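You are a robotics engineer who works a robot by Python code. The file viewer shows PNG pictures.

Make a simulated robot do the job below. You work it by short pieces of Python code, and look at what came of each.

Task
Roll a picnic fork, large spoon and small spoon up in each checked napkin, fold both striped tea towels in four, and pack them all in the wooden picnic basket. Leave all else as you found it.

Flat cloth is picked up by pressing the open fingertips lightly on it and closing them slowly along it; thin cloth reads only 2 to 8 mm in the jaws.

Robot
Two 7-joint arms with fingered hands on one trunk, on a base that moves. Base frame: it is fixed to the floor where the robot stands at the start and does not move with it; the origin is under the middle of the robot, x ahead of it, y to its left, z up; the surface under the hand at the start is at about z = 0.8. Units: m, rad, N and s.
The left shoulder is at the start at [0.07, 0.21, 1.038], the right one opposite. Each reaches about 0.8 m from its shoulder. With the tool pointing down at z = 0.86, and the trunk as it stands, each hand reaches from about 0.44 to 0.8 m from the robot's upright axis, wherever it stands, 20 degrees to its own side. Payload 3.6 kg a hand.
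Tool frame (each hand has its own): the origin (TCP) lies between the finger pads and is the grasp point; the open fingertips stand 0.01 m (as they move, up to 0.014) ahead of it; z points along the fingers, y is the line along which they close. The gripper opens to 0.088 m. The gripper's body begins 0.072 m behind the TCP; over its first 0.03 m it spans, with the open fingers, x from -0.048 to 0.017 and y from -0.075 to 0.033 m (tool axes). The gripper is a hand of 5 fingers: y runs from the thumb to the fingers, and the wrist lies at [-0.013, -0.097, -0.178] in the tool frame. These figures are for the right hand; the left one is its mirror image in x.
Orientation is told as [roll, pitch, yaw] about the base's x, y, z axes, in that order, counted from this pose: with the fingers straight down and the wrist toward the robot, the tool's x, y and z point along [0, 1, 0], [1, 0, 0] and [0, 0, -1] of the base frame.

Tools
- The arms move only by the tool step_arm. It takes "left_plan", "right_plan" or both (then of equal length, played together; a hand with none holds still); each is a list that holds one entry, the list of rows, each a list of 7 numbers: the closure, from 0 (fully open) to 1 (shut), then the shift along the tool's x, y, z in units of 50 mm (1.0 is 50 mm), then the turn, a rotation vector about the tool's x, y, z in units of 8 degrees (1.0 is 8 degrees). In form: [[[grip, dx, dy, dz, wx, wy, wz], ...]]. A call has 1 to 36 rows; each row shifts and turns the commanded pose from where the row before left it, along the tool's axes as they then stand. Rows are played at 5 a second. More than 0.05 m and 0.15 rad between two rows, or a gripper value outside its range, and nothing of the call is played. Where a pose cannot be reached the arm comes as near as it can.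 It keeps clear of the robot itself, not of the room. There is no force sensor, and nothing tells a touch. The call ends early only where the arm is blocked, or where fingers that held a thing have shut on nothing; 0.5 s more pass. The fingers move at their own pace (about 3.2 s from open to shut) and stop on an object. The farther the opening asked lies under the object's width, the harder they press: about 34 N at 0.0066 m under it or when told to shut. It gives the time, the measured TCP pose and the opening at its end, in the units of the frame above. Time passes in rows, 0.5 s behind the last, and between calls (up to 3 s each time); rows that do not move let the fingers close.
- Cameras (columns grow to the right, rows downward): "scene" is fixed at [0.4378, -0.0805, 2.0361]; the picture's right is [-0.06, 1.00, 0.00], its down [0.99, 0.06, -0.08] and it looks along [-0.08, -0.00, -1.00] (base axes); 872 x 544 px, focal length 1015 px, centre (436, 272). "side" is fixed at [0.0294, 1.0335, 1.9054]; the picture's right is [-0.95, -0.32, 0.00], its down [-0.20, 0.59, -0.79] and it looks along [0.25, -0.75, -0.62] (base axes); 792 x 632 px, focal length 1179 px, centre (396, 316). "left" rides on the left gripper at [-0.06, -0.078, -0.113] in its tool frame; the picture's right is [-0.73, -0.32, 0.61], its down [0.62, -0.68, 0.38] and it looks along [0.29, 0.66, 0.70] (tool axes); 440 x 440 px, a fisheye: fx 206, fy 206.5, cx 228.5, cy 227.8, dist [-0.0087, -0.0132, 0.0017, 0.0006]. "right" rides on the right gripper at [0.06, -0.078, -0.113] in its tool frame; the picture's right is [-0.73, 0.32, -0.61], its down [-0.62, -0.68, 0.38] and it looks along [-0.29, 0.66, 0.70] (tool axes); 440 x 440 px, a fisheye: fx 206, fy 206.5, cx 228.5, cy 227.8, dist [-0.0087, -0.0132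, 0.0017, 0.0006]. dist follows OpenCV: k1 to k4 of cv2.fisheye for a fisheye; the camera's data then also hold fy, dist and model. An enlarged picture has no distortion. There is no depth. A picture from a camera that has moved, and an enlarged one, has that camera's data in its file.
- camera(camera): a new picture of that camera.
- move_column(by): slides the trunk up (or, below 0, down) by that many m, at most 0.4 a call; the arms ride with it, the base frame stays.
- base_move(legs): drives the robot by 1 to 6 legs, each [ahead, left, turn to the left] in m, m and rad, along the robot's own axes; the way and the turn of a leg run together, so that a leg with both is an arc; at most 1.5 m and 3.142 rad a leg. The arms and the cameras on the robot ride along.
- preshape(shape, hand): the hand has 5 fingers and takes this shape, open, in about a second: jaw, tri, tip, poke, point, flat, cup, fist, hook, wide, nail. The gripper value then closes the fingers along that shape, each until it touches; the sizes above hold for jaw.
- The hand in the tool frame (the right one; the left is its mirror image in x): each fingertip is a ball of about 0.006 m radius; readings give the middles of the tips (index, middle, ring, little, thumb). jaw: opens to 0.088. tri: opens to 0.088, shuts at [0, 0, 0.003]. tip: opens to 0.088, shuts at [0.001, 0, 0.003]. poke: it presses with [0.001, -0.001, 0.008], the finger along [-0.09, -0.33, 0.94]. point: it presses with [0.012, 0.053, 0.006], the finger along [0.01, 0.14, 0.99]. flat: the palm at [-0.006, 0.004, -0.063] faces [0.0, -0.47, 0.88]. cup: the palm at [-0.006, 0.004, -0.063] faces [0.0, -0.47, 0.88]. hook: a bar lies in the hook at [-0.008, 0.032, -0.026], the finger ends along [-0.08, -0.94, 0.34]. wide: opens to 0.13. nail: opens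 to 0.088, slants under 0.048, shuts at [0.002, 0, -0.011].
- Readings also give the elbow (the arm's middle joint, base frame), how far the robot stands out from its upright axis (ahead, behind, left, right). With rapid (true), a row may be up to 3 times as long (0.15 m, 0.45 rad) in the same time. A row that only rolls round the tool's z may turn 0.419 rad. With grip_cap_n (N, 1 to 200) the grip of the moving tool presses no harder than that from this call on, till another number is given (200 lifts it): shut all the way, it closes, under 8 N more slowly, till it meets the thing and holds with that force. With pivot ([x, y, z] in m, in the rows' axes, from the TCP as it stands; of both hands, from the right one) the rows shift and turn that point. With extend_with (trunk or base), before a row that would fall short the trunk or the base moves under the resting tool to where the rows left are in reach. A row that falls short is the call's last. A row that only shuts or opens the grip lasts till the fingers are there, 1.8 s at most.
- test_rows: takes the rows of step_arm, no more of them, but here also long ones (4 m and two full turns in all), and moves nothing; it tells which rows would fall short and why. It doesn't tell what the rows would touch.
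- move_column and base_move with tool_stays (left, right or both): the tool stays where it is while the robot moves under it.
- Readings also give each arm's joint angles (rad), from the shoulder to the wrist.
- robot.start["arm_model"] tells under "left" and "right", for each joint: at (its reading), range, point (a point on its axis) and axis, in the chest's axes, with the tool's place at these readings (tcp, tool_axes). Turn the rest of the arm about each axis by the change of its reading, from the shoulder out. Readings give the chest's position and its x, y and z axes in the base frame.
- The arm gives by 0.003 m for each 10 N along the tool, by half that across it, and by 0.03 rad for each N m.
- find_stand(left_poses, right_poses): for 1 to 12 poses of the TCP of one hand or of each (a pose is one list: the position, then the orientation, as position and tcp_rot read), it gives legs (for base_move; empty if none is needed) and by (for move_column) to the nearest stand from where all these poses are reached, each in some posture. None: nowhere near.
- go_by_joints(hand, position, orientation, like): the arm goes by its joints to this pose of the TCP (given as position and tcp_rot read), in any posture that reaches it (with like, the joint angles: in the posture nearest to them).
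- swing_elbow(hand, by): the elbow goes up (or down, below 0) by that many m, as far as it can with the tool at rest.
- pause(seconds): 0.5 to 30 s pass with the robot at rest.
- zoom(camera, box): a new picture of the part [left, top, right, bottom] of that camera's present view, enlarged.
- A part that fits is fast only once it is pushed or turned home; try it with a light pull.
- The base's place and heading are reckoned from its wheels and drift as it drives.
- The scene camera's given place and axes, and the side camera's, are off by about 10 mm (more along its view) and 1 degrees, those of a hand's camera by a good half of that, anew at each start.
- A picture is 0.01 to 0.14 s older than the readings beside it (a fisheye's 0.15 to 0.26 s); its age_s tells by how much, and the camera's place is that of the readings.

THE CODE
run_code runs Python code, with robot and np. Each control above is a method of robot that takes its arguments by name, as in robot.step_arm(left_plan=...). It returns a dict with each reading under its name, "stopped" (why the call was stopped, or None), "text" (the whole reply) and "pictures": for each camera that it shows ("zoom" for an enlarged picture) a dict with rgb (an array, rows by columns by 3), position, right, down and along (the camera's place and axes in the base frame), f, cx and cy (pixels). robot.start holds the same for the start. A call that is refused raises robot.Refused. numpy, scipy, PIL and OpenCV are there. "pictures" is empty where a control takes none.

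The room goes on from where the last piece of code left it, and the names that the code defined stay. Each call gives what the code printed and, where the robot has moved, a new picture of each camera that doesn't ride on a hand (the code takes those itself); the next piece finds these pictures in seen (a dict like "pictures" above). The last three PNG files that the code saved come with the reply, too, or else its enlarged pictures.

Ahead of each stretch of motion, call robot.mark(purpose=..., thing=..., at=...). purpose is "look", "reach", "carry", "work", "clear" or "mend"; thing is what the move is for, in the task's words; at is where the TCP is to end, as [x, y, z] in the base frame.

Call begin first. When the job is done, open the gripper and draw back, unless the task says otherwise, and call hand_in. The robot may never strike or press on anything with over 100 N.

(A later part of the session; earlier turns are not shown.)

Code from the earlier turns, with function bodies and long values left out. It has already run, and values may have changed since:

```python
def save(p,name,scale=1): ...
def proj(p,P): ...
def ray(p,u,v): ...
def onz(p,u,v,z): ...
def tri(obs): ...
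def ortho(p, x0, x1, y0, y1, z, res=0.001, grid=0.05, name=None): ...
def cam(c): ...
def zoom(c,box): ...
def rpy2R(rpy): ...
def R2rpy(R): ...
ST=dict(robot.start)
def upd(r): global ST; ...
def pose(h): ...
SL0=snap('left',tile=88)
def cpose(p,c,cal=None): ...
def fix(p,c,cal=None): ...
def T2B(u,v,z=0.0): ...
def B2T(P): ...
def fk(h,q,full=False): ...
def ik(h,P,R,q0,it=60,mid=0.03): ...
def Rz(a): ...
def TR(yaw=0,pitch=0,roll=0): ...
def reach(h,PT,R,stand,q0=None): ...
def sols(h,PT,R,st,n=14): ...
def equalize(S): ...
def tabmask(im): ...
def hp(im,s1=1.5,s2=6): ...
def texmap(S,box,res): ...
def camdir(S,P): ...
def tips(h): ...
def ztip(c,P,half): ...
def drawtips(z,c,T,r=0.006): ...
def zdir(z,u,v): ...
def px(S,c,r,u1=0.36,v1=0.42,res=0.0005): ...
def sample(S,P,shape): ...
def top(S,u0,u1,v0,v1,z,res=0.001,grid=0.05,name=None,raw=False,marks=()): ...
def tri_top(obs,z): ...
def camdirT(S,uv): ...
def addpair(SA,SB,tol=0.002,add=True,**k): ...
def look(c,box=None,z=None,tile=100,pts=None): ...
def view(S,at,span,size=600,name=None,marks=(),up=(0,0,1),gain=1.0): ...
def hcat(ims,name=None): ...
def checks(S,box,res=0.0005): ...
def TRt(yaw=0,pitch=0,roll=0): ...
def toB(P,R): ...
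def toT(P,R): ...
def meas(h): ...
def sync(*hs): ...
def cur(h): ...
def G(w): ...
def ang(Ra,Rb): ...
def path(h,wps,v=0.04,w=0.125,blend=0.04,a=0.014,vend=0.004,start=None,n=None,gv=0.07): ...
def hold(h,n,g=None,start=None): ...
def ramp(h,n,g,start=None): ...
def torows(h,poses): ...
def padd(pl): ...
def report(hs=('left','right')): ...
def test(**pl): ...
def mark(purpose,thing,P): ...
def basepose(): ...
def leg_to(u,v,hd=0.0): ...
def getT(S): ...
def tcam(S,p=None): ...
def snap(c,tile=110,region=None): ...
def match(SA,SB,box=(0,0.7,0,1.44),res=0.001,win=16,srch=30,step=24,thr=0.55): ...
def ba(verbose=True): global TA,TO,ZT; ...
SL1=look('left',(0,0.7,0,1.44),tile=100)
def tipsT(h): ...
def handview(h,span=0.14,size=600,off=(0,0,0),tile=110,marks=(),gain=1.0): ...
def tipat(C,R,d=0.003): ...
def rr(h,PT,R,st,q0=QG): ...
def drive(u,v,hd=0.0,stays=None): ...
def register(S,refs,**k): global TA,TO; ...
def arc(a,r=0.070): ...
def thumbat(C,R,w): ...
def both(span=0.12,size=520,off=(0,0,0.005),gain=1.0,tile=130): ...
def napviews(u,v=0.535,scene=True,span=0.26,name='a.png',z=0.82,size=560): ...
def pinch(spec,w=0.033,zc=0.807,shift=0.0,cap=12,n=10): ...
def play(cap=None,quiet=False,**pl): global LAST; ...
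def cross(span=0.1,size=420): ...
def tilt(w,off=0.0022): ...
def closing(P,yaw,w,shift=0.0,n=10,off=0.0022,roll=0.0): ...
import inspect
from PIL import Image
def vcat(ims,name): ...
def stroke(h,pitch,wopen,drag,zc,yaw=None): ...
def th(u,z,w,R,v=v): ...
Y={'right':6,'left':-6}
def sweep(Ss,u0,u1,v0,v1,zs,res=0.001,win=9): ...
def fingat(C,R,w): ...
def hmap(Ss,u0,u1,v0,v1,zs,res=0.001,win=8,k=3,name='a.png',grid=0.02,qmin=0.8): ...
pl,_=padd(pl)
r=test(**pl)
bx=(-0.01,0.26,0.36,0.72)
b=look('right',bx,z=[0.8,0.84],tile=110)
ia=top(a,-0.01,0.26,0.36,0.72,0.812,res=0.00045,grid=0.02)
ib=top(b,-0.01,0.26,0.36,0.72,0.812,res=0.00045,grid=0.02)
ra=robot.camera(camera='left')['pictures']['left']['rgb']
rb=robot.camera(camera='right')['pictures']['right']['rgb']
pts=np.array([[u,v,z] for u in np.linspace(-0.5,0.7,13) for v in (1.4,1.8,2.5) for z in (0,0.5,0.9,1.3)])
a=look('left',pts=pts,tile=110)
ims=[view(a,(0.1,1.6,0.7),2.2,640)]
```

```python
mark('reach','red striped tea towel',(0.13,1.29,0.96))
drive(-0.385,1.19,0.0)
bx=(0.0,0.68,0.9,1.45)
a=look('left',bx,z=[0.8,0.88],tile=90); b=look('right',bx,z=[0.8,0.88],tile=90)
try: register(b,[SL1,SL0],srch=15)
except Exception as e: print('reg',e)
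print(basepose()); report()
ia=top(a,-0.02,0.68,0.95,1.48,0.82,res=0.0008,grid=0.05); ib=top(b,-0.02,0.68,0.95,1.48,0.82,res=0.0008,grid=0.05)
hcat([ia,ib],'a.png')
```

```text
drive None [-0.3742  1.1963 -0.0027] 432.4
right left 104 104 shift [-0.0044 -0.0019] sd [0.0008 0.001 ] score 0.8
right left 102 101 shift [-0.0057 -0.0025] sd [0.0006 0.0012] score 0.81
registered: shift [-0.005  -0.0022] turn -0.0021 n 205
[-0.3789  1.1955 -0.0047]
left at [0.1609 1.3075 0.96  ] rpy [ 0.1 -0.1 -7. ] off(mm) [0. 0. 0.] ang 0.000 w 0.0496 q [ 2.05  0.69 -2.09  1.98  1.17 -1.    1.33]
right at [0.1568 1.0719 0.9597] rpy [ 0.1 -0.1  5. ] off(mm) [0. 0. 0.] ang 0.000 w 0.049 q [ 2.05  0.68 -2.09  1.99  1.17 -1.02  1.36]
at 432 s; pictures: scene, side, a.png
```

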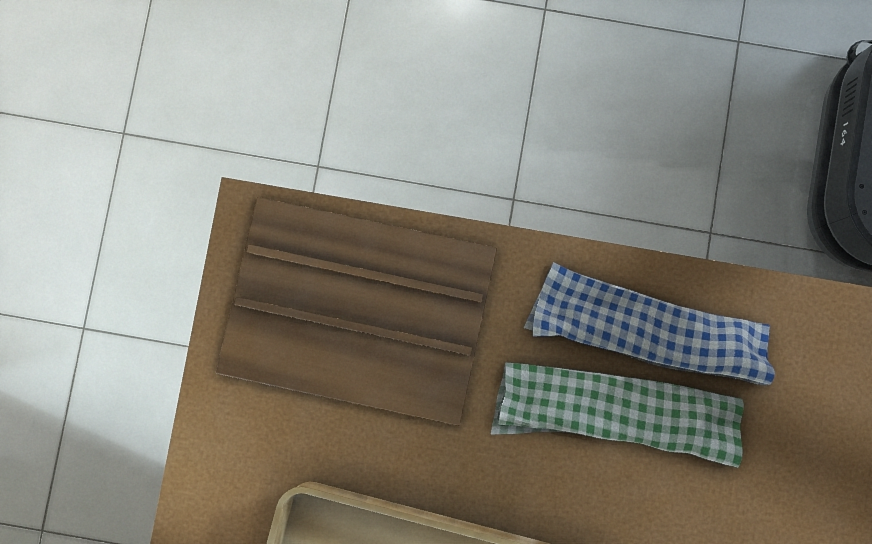

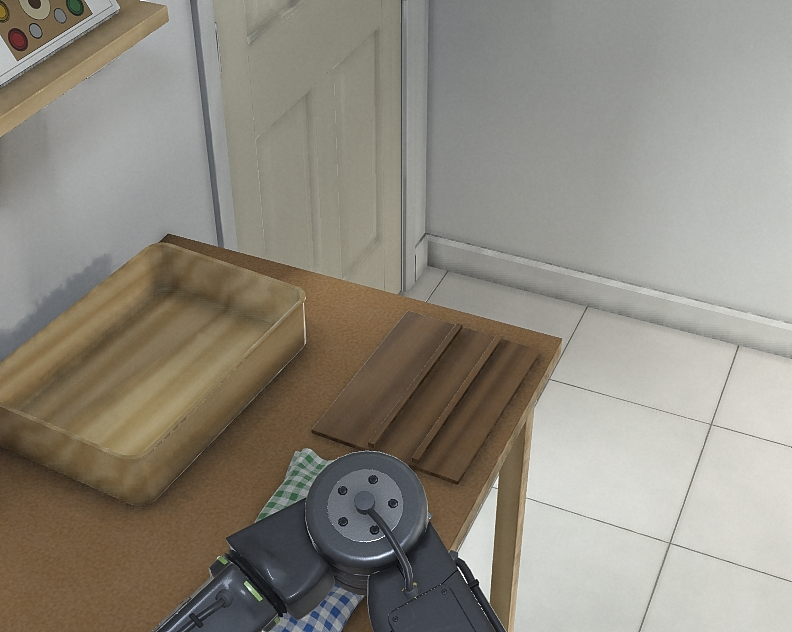

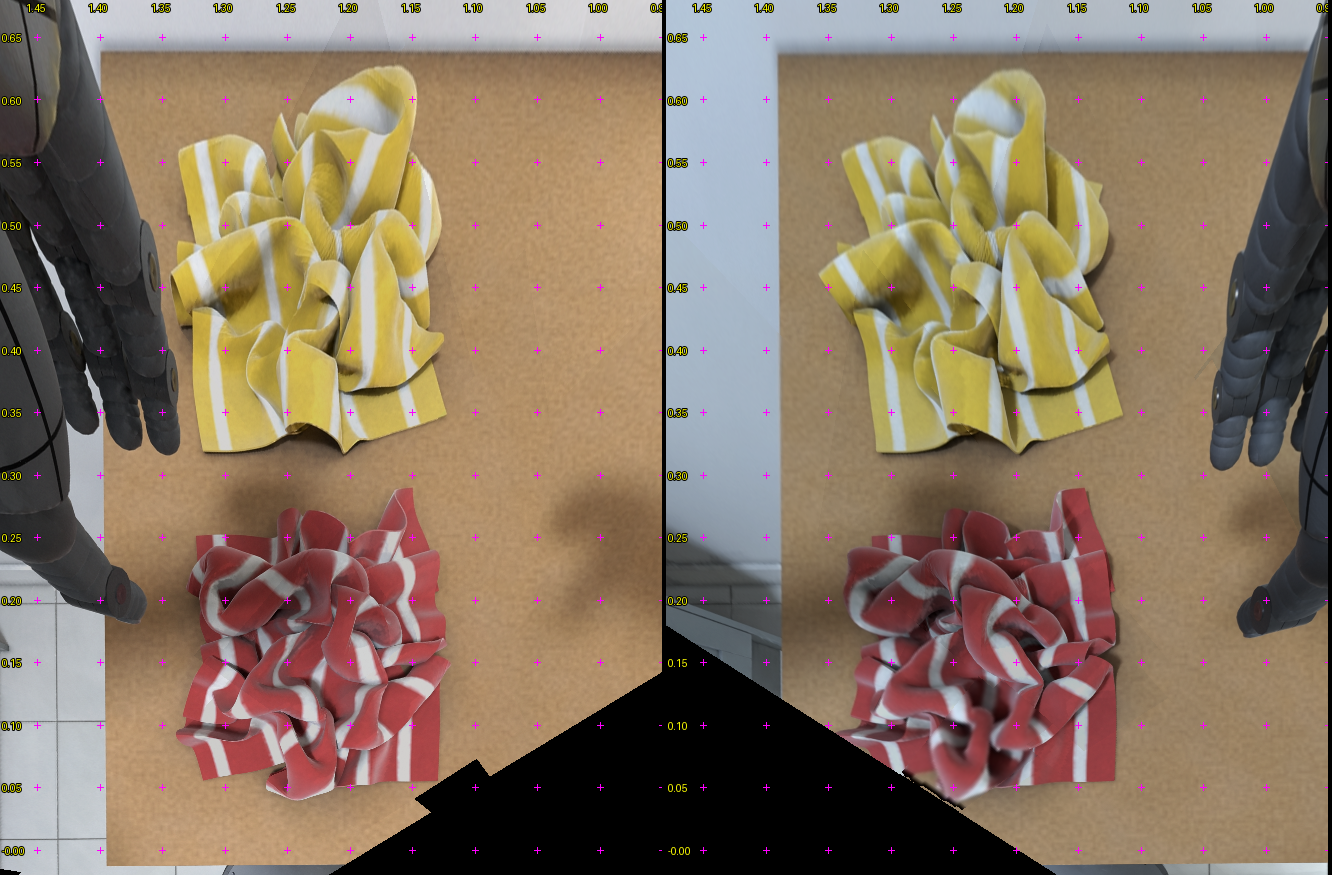

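```python
bx=(0.02,0.32,1.08,1.37)
a=look('left',bx,z=[0.8,0.88],tile=70); b=look('right',bx,z=[0.8,0.88],tile=70)
ia=top(a,0.02,0.32,1.08,1.37,0.806,res=0.00035,grid=0.02); ib=top(b,0.02,0.32,1.08,1.37,0.806,res=0.00035,grid=0.02)
hcat([ia,ib],'a.png')
H=hmap([a,b],0.02,0.32,1.08,1.37,np.arange(0.802,0.89,0.002),res=0.001,win=7,k=3,name='b.png',qmin=0.7)
print(tcam(a)['position'],tcam(b)['position'])
```

```text
[0.0726 1.2568 1.0693] [0.0722 1.1202 1.0731]
at 432 s; pictures: a.png, b.png
```

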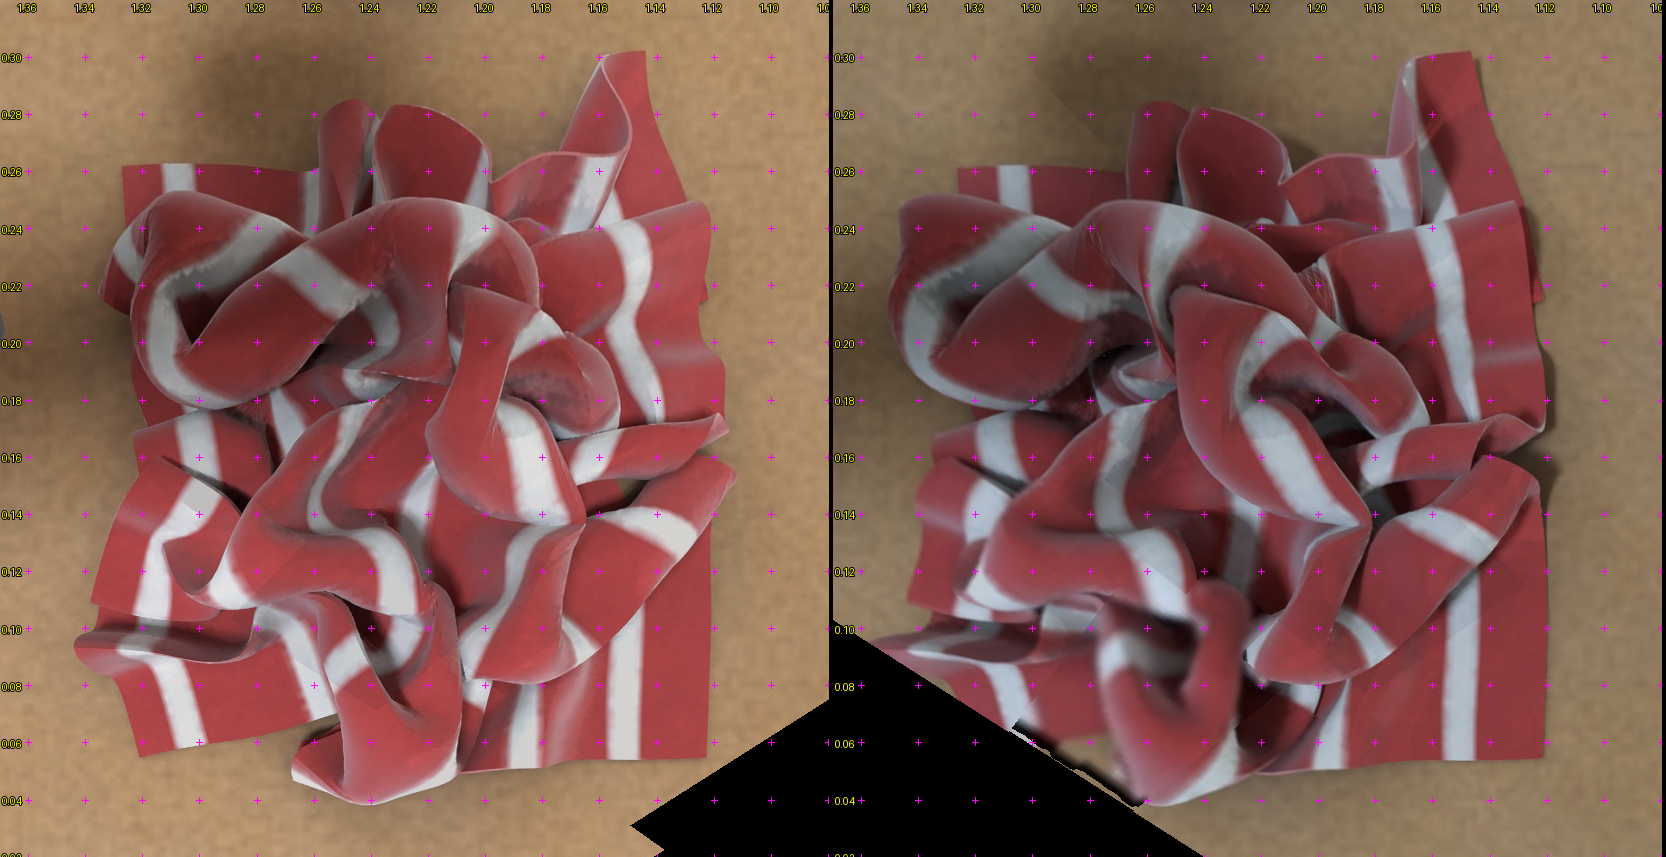

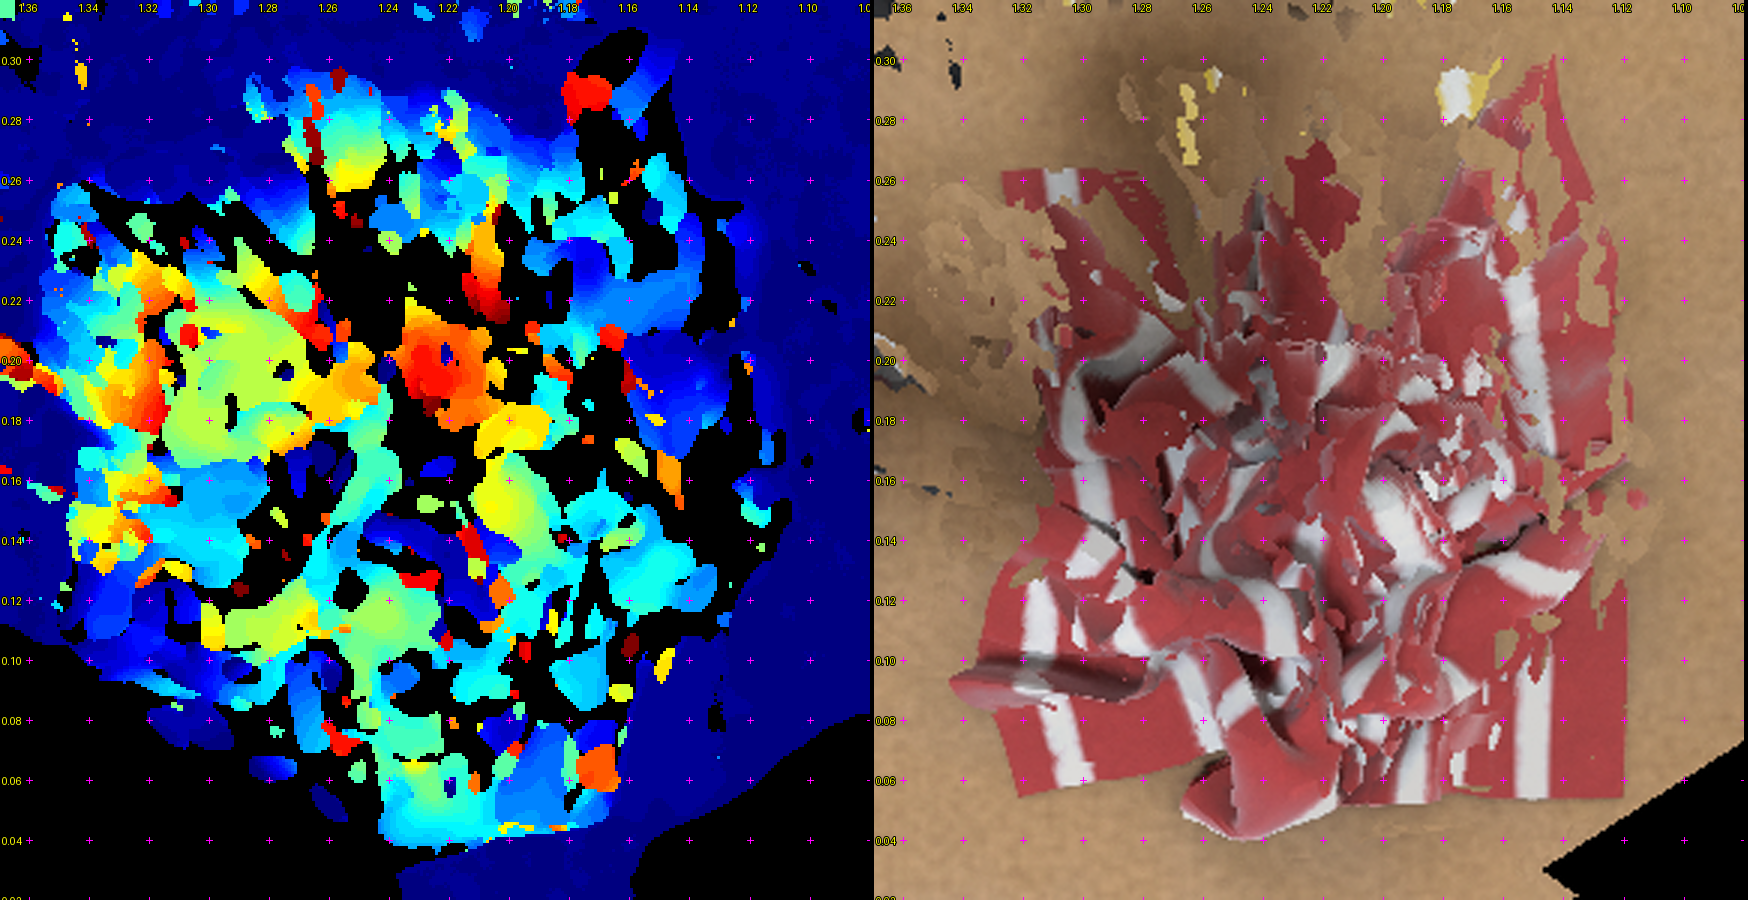

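```python
sd=look('side'); c=tcam(sd)
o=c['position']
for px in ((168,10),(168,22),(0,112),(0,133)):
    d=c['right']*(px[0]-c['cx'])/c['f']+c['down']*(px[1]-c['cy'])/c['f']+c['along']
    print(px,[np.round(o+d*(uu-o[0])/d[0],3) for uu in (0.43,0.48,0.53)])
for st in ((-0.38,0.91,0,1.118),(-0.38,0.91,0,1.25)):
  print(st)
  for z in (1.3,1.2,1.05,0.9,0.82):
    print(z,[(u,[rr('right',np.array([u,0.91-0.14,z]),TRt(20,p,0),st) for p in (0,-20,-40,-60)]) for u in (0.05,0.25,0.40,0.46)])
st=(-0.379,1.1955,0,1.118)
for y in (45,60,75,90): print(y,rr('right',np.array([0.066,1.16,0.81]),TRt(y,0,0),st),rr('left',np.array([0.09,1.31,0.81]),TRt(-y+45,0,0),st))
Image.fromarray(sd['full']['rgb'][:250,:330]).resize((990,750)).save('a.png')
```

```text
(168, 10) [array([0.43 , 0.285, 1.352]), array([0.48 , 0.216, 1.317]), array([0.53 , 0.148, 1.281])]
(168, 22) [array([0.43 , 0.288, 1.338]), array([0.48 , 0.22 , 1.302]), array([0.53 , 0.151, 1.266])]
(0, 112) [array([0.43 , 0.581, 1.362]), array([0.48 , 0.532, 1.327]), array([0.53 , 0.482, 1.292])]
(0, 133) [array([0.43 , 0.588, 1.341]), array([0.48 , 0.538, 1.305]), array([0.53 , 0.489, 1.269])]
(-0.38, 0.91, 0, 1.118)
1.3 [(0.05, [np.float64(0.01), np.float64(0.14), np.float64(0.25), np.float64(0.06)]), (0.25, [np.float64(-0.03), np.float64(0.29), np.float64(0.51), np.float64(0.73)]), (0.4, [np.float64(-0.129), np.float64(-0.062), np.float64(0.39), np.float64(0.88)]), (0.46, [np.float64(-0.183), np.float64(-0.13), np.float64(-0.088), np.float64(-0.029)])]
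1.2 [(0.05, [np.float64(0.11), np.float64(0.21), np.float64(0.02), np.float64(-0.136)]), (0.25, [np.float64(0.18), np.float64(0.39), np.float64(0.6), np.float64(0.57)]), (0.4, [np.float64(-0.083), np.float64(-0.018), np.float64(0.84), np.float64(0.97)]), (0.46, [np.float64(-0.143), np.float64(-0.094), np.float64(-0.04), np.float64(0.49)])]
1.05 [(0.05, [np.float64(0.21), np.float64(-0.026), np.float64(-0.159), np.float64(-0.169)]), (0.25, [np.float64(0.34), np.float64(0.53), np.float64(0.59), np.float64(0.55)]), (0.4, [np.float64(-0.041), np.float64(0.68), np.float64(0.95), np.float64(0.92)]), (0.46, [np.float64(-0.113), np.float64(-0.06), np.float64(0.3), np.float64(0.54)])]
0.9 [(0.05, [np.float64(0.14), np.float64(-0.011), np.float64(-0.014), np.float64(0.13)]), (0.25, [np.float64(0.48), np.float64(0.71), np.float64(0.7), np.float64(0.79)]), (0.4, [np.float64(-0.036), np.float64(0.69), np.float64(0.87), np.float64(0.57)]), (0.46, [np.float64(-0.125), np.float64(-0.084), np.float64(-0.048), np.float64(-0.051)])]
0.82 [(0.05, [np.float64(0.23), np.float64(0.14), np.float64(0.2), np.float64(0.39)]), (0.25, [np.float64(0.59), np.float64(0.82), np.float64(0.87), np.float64(0.63)]), (0.4, [np.float64(-0.06), np.float64(0.39), np.float64(0.63), np.float64(-0.002)]), (0.46, [np.float64(-0.154), np.float64(-0.098), np.float64(-0.116), np.float64(-0.085)])]
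(-0.38, 0.91, 0, 1.25)
1.3 [(0.05, [np.float64(0.15), np.float64(0.18), np.float64(-0.045), np.float64(-0.177)]), (0.25, [np.float64(0.22), np.float64(0.42), np.float64(0.63), np.float64(0.55)]), (0.4, [np.float64(-0.071), np.float64(0.16), np.float64(0.89), np.float64(0.98)]), (0.46, [np.float64(-0.133), np.float64(-0.084), np.float64(-0.027), np.float64(0.56)])]
1.2 [(0.05, [np.float64(0.23), np.float64(-0.011), np.float64(-0.153), np.float64(-0.188)]), (0.25, [np.float64(0.32), np.float64(0.51), np.float64(0.59), np.float64(0.54)]), (0.4, [np.float64(-0.045), np.float64(0.65), np.float64(0.95), np.float64(0.94)]), (0.46, [np.float64(-0.114), np.float64(-0.062), np.float64(0.27), np.float64(0.57)])]
1.05 [(0.05, [np.float64(0.14), np.float64(-0.026), np.float64(-0.044), np.float64(0.08)]), (0.25, [np.float64(0.46), np.float64(0.69), np.float64(0.68), np.float64(0.74)]), (0.4, [np.float64(-0.034), np.float64(0.72), np.float64(0.89), np.float64(0.63)]), (0.46, [np.float64(-0.121), np.float64(-0.079), np.float64(-0.03), np.float64(-0.041)])]
0.9 [(0.05, [np.float64(0.32), np.float64(0.27), np.float64(0.36), np.float64(0.43)]), (0.25, [np.float64(0.68), np.float64(0.9), np.float64(1.01), np.float64(0.39)]), (0.4, [np.float64(-0.088), np.float64(-0.023), np.float64(-0.009), np.float64(-0.052)]), (0.46, [np.float64(-0.183), np.float64(-0.08), np.float64(-0.161), np.float64(-0.118)])]
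0.82 [(0.05, [np.float64(0.52), np.float64(0.51), np.float64(0.61), np.float64(0.38)]), (0.25, [np.float64(0.84), np.float64(1.0), np.float64(0.77), np.float64(0.08)]), (0.4, [np.float64(-0.149), np.float64(-0.067), np.float64(-0.084), np.float64(-0.116)]), (0.46, [np.float64(-0.243), np.float64(-0.11), np.float64(-0.236), np.float64(-0.156)])]
45 0.45 0.17
60 0.52 0.31
75 0.61 0.42
90 0.59 0.49
at 432 s; pictures: a.png
```

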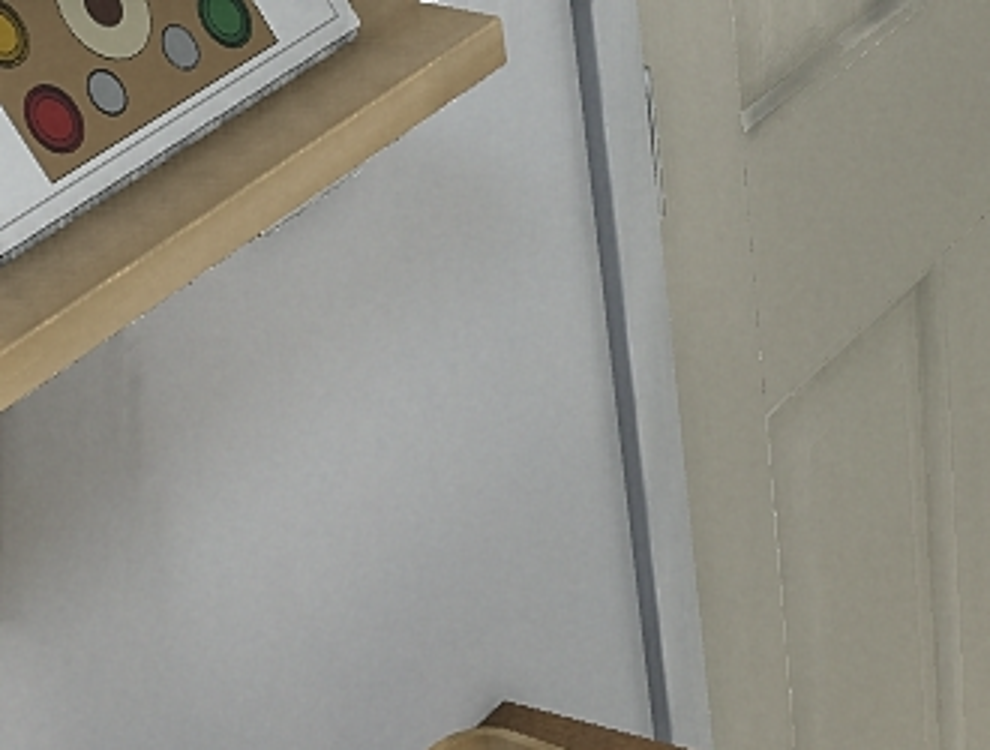

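```python
R=TRt(6.2,-0.1,0); P=np.array([0.1303,0.4419,0.9598])
cam=dict(position=P+R@[0.06,-0.078,-0.113],right=R@[-0.73,0.32,-0.61],down=R@[-0.62,-0.68,0.38],along=R@[-0.29,0.66,0.70],f=206,fy=206.5,cx=228.5,cy=227.8,dist=[-0.0087,-0.0132,0.0017,0.0006],model='fisheye')
Image.fromarray(rb[60:120,350:410]).resize((600,600),Image.BICUBIC).save('a.png')
def tri2(o1,d1,o2,d2):
    t=np.linalg.lstsq(np.c_[d1,-d2],o2-o1,rcond=None)[0]; A,B=o1+t[0]*d1,o2+t[1]*d2; return (A+B)/2,np.linalg.norm(A-B)
for px in ((376.5,87),(378,92)):
    print(tri2(cam['position'],ray(cam,*px),c['position'],ray(c,168,21)))
```

```text
(array([0.4522, 0.3642, 1.2599]), np.float64(0.22371669317771972))
(array([0.4596, 0.354 , 1.2562]), np.float64(0.22100750254318674))
at 432 s; pictures: a.png
```

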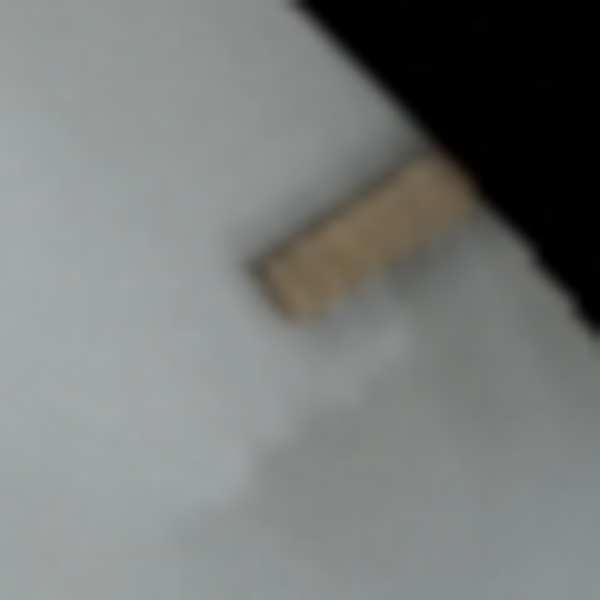

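```python
wR,wL=0.046,0.032
RR=TRt(90,tilt(wR,0.0013),0); RL=TRt(-3,0,0)
PR=np.array([0.0675,1.159,0.8075]); PL=np.array([0.091,1.312,0.8235])
pl={'right':path('right',[((0.09,1.13,0.90),TRt(65,0,0),G(wR)),(PR+[0,0,0.06],RR,G(wR)),(PR+[0,0,0.04],RR,G(wR))],v=0.03,blend=0.02,w=0.14),
    'left':path('left',[(PL+[0.01,0,0.08],RL,G(wL)),(PL+[0,0,0.035],RL,G(wL))],v=0.015,blend=0.02)}
pl,_=padd(pl); r=test(**pl)
if 'every row' in r['text']:
    mark('reach','red striped tea towel',PR)
    play(**pl,cap=12)
    a=look('left',(0.03,0.16,1.10,1.36),z=[0.8,0.85],tile=80); b=look('right',(0.03,0.16,1.10,1.36),z=[0.8,0.85],tile=80)
    hcat([view(a,(0.09,1.31,0.825),0.13,560),view(a,(0.075,1.16,0.82),0.14,560),view(b,(0.075,1.16,0.815),0.14,560)],'a.png')
    vcat([top(a,0.03,0.15,1.10,1.36,0.806,res=0.0003,grid=0.01),top(b,0.03,0.15,1.10,1.36,0.806,res=0.0003,grid=0.01)],'b.png')
    print(tcam(a)['position'],tcam(b)['position'])
```

```text
test n=13: every row is in reach
left fingertips at the last pose, as now bent (base frame): [[0.5, 0.93, 0.854], [0.502, 0.943, 0.854], [0.505, 0.957, 0.858], [0.509, 0.97, 0.868], [0.44, 0.945, 0.855]]
right fingertips at the last pose, as now bent (base frame): [[0.429, 0.82, 0.845], [0.443, 0.818, 0.845], [0.457, 0.817, 0.848], [0.47, 0.818, 0.858], [0.427, 0.758, 0.844]]
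right at [0.067  1.1598 0.8475] rpy [ 0.1 -1.2 89.9] off(mm) [-0.5  0.8  0. ] ang 0.003 w 0.0462 q [ 1.65  0.65 -1.97  1.86  1.94 -0.62 -0.64]
left at [0.091  1.3135 0.8586] rpy [ 0.  -0.2 -3. ] off(mm) [-0.   1.5  0.1] ang 0.003 w 0.0319 q [ 1.86  0.72 -2.19  2.22  0.75 -1.11  1.75]
[0.0063 1.2569 0.9678] [0.0109 1.0785 0.9592]
at 436 s; pictures: scene, side, a.png, b.png
```

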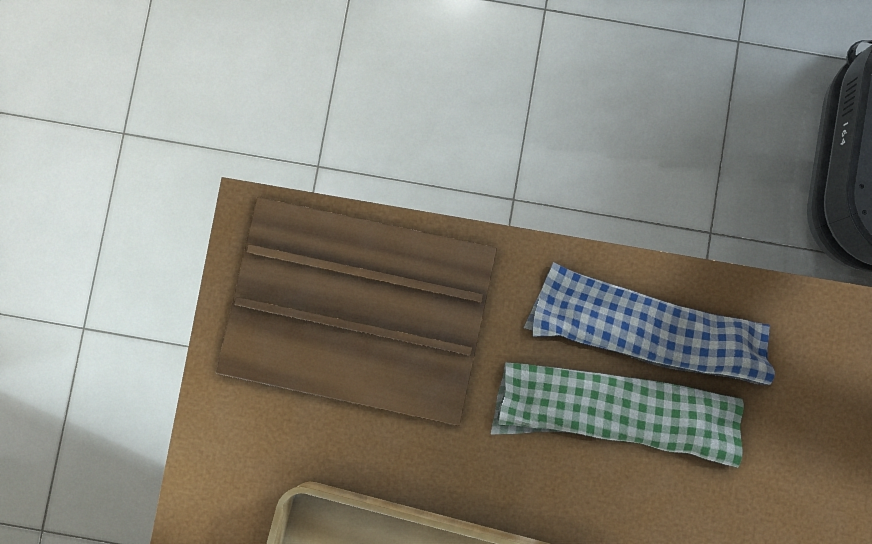

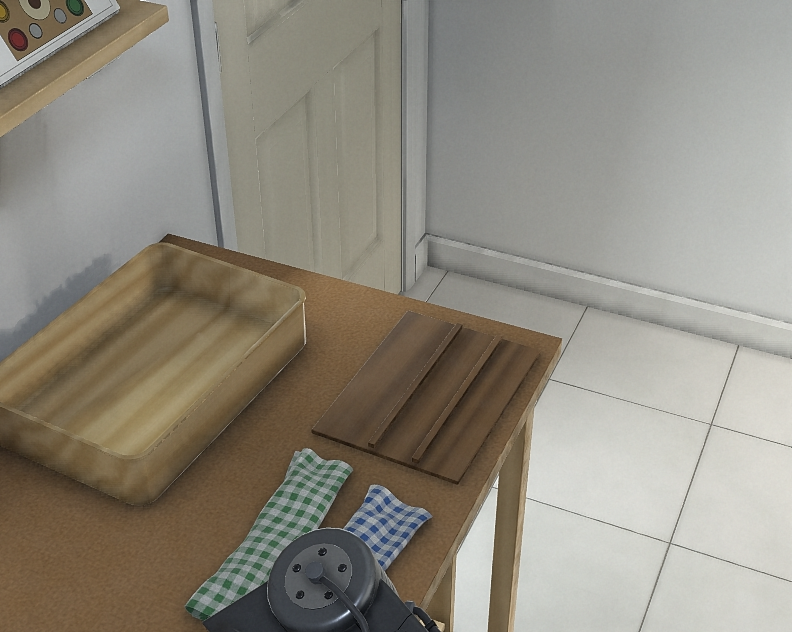

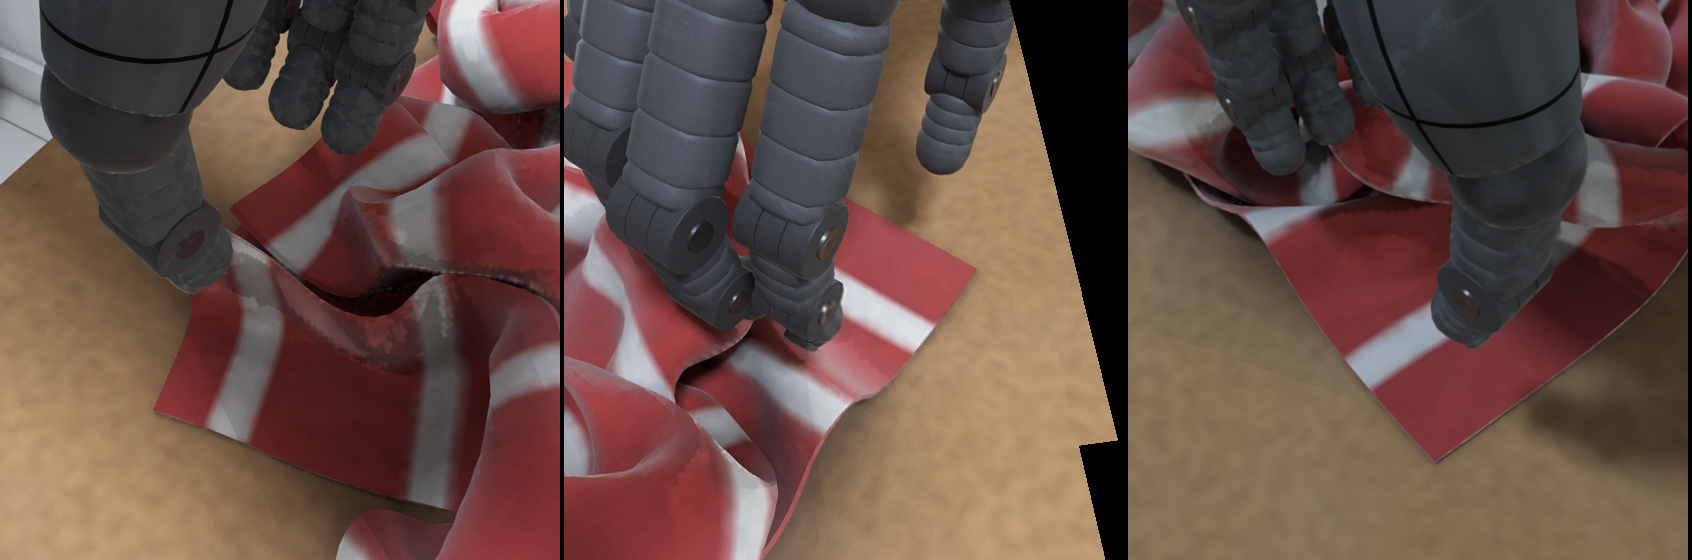

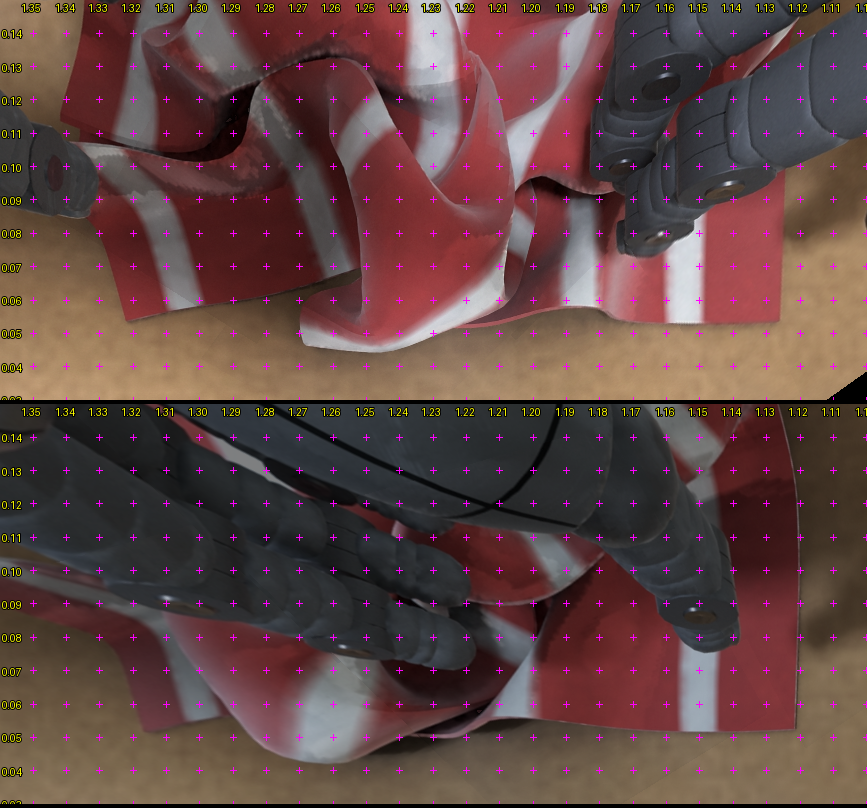

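```python
wL=0.026; PL=np.array([0.091,1.313,0.8228]); PR=np.array([0.0675,1.157,0.8075])
pl={'right':path('right',[(PR+[0,0,0.014],RR,G(wR)),(PR,RR,G(wR),0.005)],v=0.012,blend=0.006),
    'left':path('left',[(PL,RL,G(wL),0.007)],v=0.012)}
pl,_=padd(pl)
pl['right']+=[pl['right'][-1]]+closing(PR,90,wR,shift=0.004,n=10,off=0.0013)
pl['left']+=[(PL+[-0.003*k/8,0,0],RL,G(wL+(0.004-wL)*k/8)) for k in range(1,9)]+[(PL+[-0.003,0,0],RL,1.0)]*2
pl,_=padd(pl)
mark('reach','red striped tea towel',PR)
try: play(**pl,cap=12)
except RuntimeError: print('stop')
hcat([handview('left',span=0.15,size=560)[0],handview('right',span=0.15,size=560)[0]],'a.png')
```

```text
right at [0.068  1.1613 0.8098] rpy [ 0.1 -3.5 89.7] off(mm) [0.5 0.3 2.3] ang 0.006 w 0.0109 q [ 1.53  0.65 -1.96  1.8   1.92 -0.56 -0.72]
left at [0.0875 1.3148 0.8228] rpy [ 0.1 -0.2 -3. ] off(mm) [-0.5  1.8  0. ] ang 0.004 w 0.0 q [ 1.75  0.7  -2.2   2.19  0.64 -1.11  1.8 ]
at 441 s; pictures: scene, side, a.png
```

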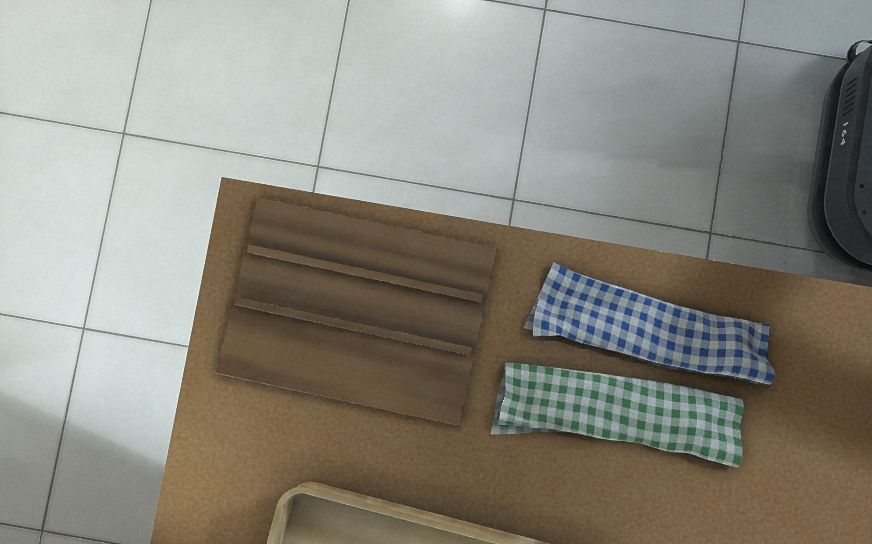

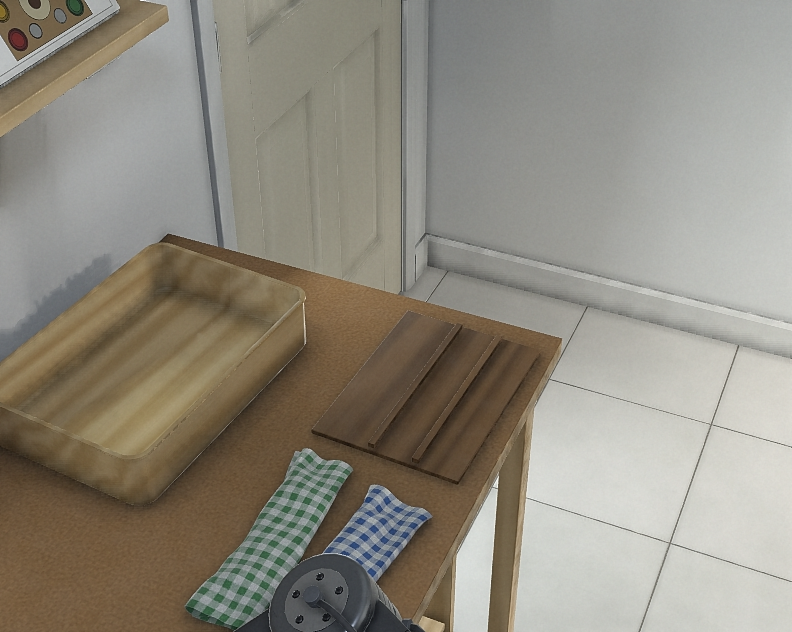

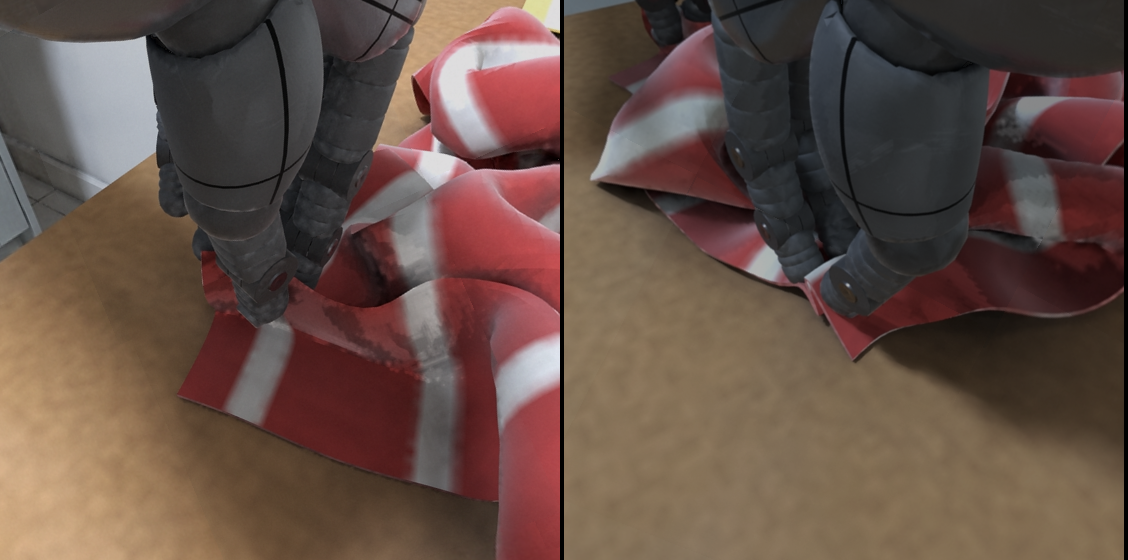

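```python
pl={'right':path('right',[((0.072,1.158,0.84),TRt(88,0,0),1.0),((0.11,1.125,0.96),TRt(55,0,0),1.0)],v=0.02,blend=0.02),
    'left':path('left',[((0.092,1.314,0.85),TRt(-4,0,0),1.0),((0.12,1.32,0.96),TRt(-10,0,0),1.0)],v=0.02,blend=0.02)}
pl,_=padd(pl); r=test(**pl)
mark('work','red striped tea towel',pl['right'][-1][0])
play(**pl,cap=14)
bx=(0.03,0.32,1.05,1.38)
a=look('left',bx,z=[0.8,0.97],tile=120); b=look('right',bx,z=[0.8,0.97],tile=120)
hcat([view(a,(0.12,1.21,0.9),0.36,700),view(b,(0.12,1.23,0.9),0.40,700)],'a.png')
```

```text
test n=9: every row is in reach
left fingertips at the last pose, as now bent (base frame): [[0.505, 0.942, 0.956], [0.507, 0.952, 0.955], [0.505, 0.967, 0.96], [0.51, 0.978, 0.97], [0.494, 0.948, 0.956]]
right fingertips at the last pose, as now bent (base frame): [[0.472, 0.763, 0.957], [0.483, 0.754, 0.957], [0.491, 0.742, 0.96], [0.502, 0.734, 0.97], [0.465, 0.749, 0.96]]
right at [0.1104 1.1262 0.9602] rpy [ 0.  -0.1 54.9] off(mm) [0.4 1.2 0.2] ang 0.003 w 0.0059 q [ 2.07  0.71 -2.12  1.98  1.68 -0.61  0.26]
left at [0.1201 1.3218 0.9605] rpy [ 0.   0.  -9.9] off(mm) [0.1 1.8 0.5] ang 0.002 w 0.0 q [ 2.11  0.79 -2.12  2.15  1.14 -1.01  1.34]
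at 443 s; pictures: scene, side, a.png
```

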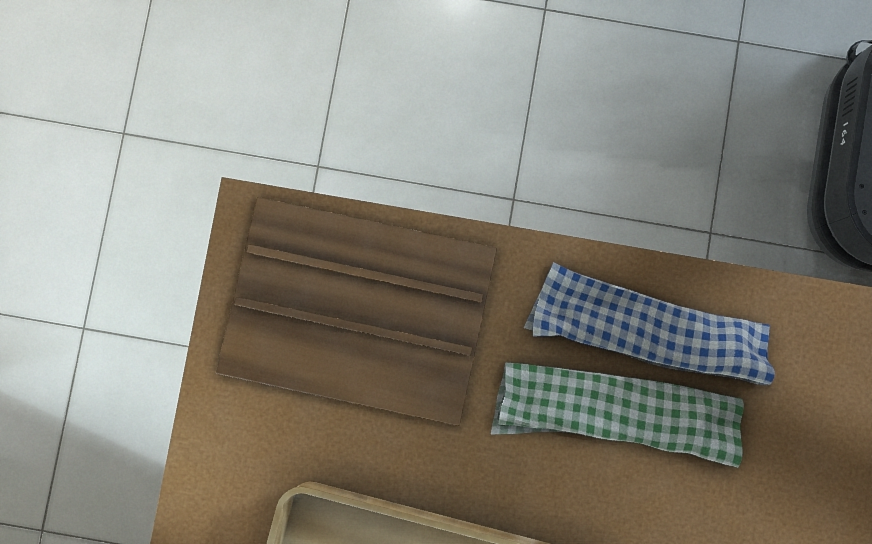

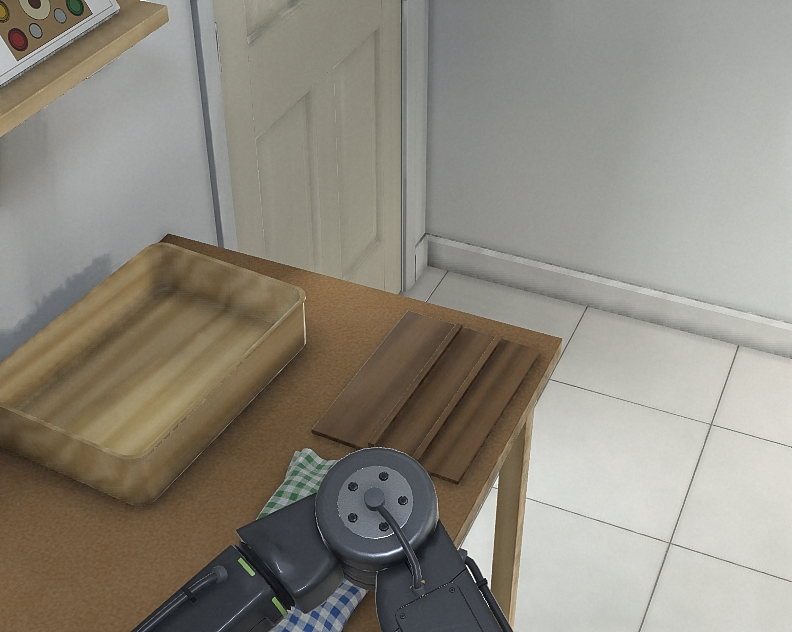

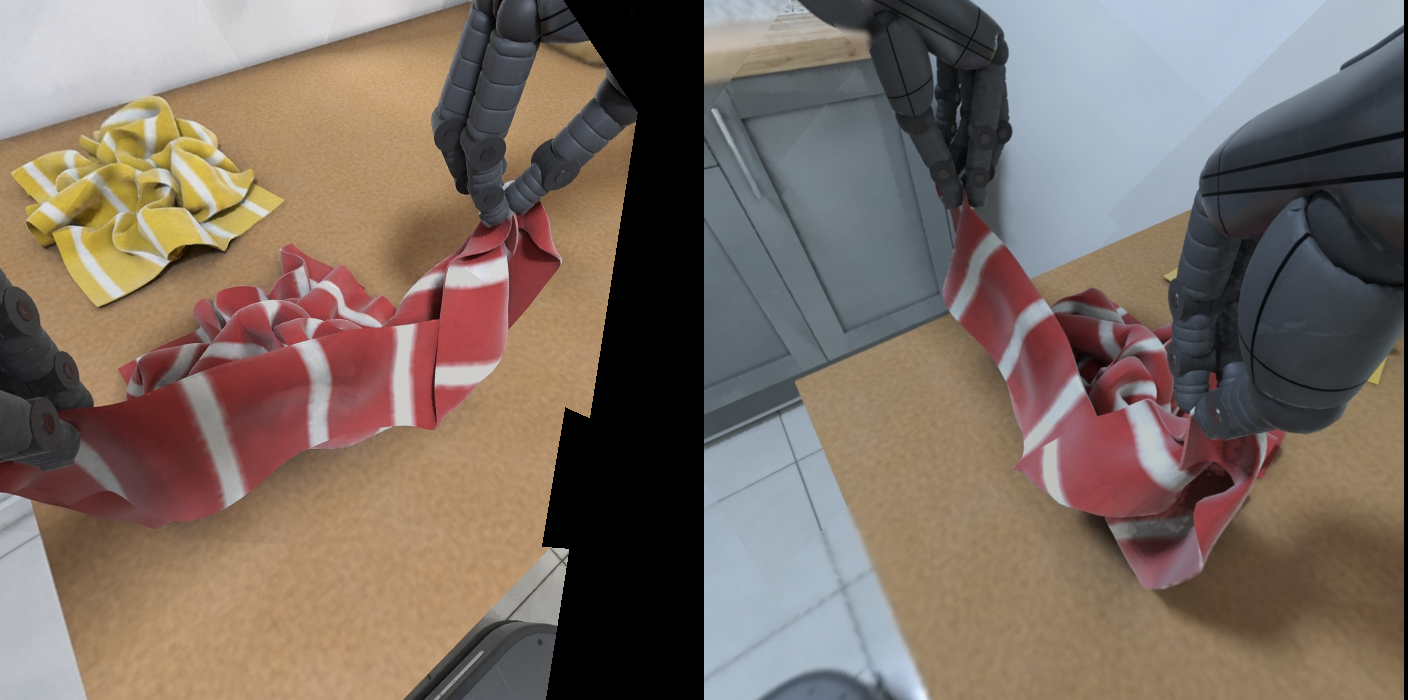

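```python
pl={'right':path('right',[((0.18,1.075,1.16),TRt(35,-20,0),1.0)],v=0.025),
    'left':path('left',[((0.18,1.315,1.135),TRt(-15,-20,0),1.0)],v=0.025)}
pl,_=padd(pl); r=test(**pl)
mark('work','red striped tea towel',pl['right'][-1][0])
play(**pl,cap=14)
def towviews(u,v,z,span=0.6,size=700,name='a.png',hw=0.25,hz=0.3):
    bx=(u-0.08,u+0.1,v-hw,v+hw); zs=np.linspace(max(0.8,z-hz),z+hz,5)
    a=look('left',bx,z=zs,tile=150); b=look('right',bx,z=zs,tile=150)
    hcat([view(a,(u,v,z),span,size),view(b,(u,v,z),span,size)],name); return a,b
a,b=towviews(0.18,1.195,1.05,span=0.55)
```

```text
test n=10: every row is in reach
left fingertips at the last pose, as now bent (base frame): [[0.562, 0.926, 1.133], [0.568, 0.94, 1.132], [0.566, 0.955, 1.135], [0.568, 0.967, 1.144], [0.555, 0.935, 1.129]]
right fingertips at the last pose, as now bent (base frame): [[0.539, 0.704, 1.161], [0.545, 0.691, 1.161], [0.548, 0.676, 1.162], [0.552, 0.665, 1.172], [0.532, 0.695, 1.16]]
right at [0.1803 1.0763 1.1598] rpy [ -0.1 -19.7  35. ] off(mm) [ 0.3  1.3 -0.2] ang 0.005 w 0.0056 q [ 2.34  0.84 -1.99  1.83  1.72 -0.69  0.44]
left at [0.18   1.3168 1.135 ] rpy [  0.1 -19.9 -15.3] off(mm) [-0.   1.8  0. ] ang 0.005 w 0.0 q [ 2.32  0.83 -1.98  1.98  1.24 -0.92  1.1 ]
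at 447 s; pictures: scene, side, a.png
```

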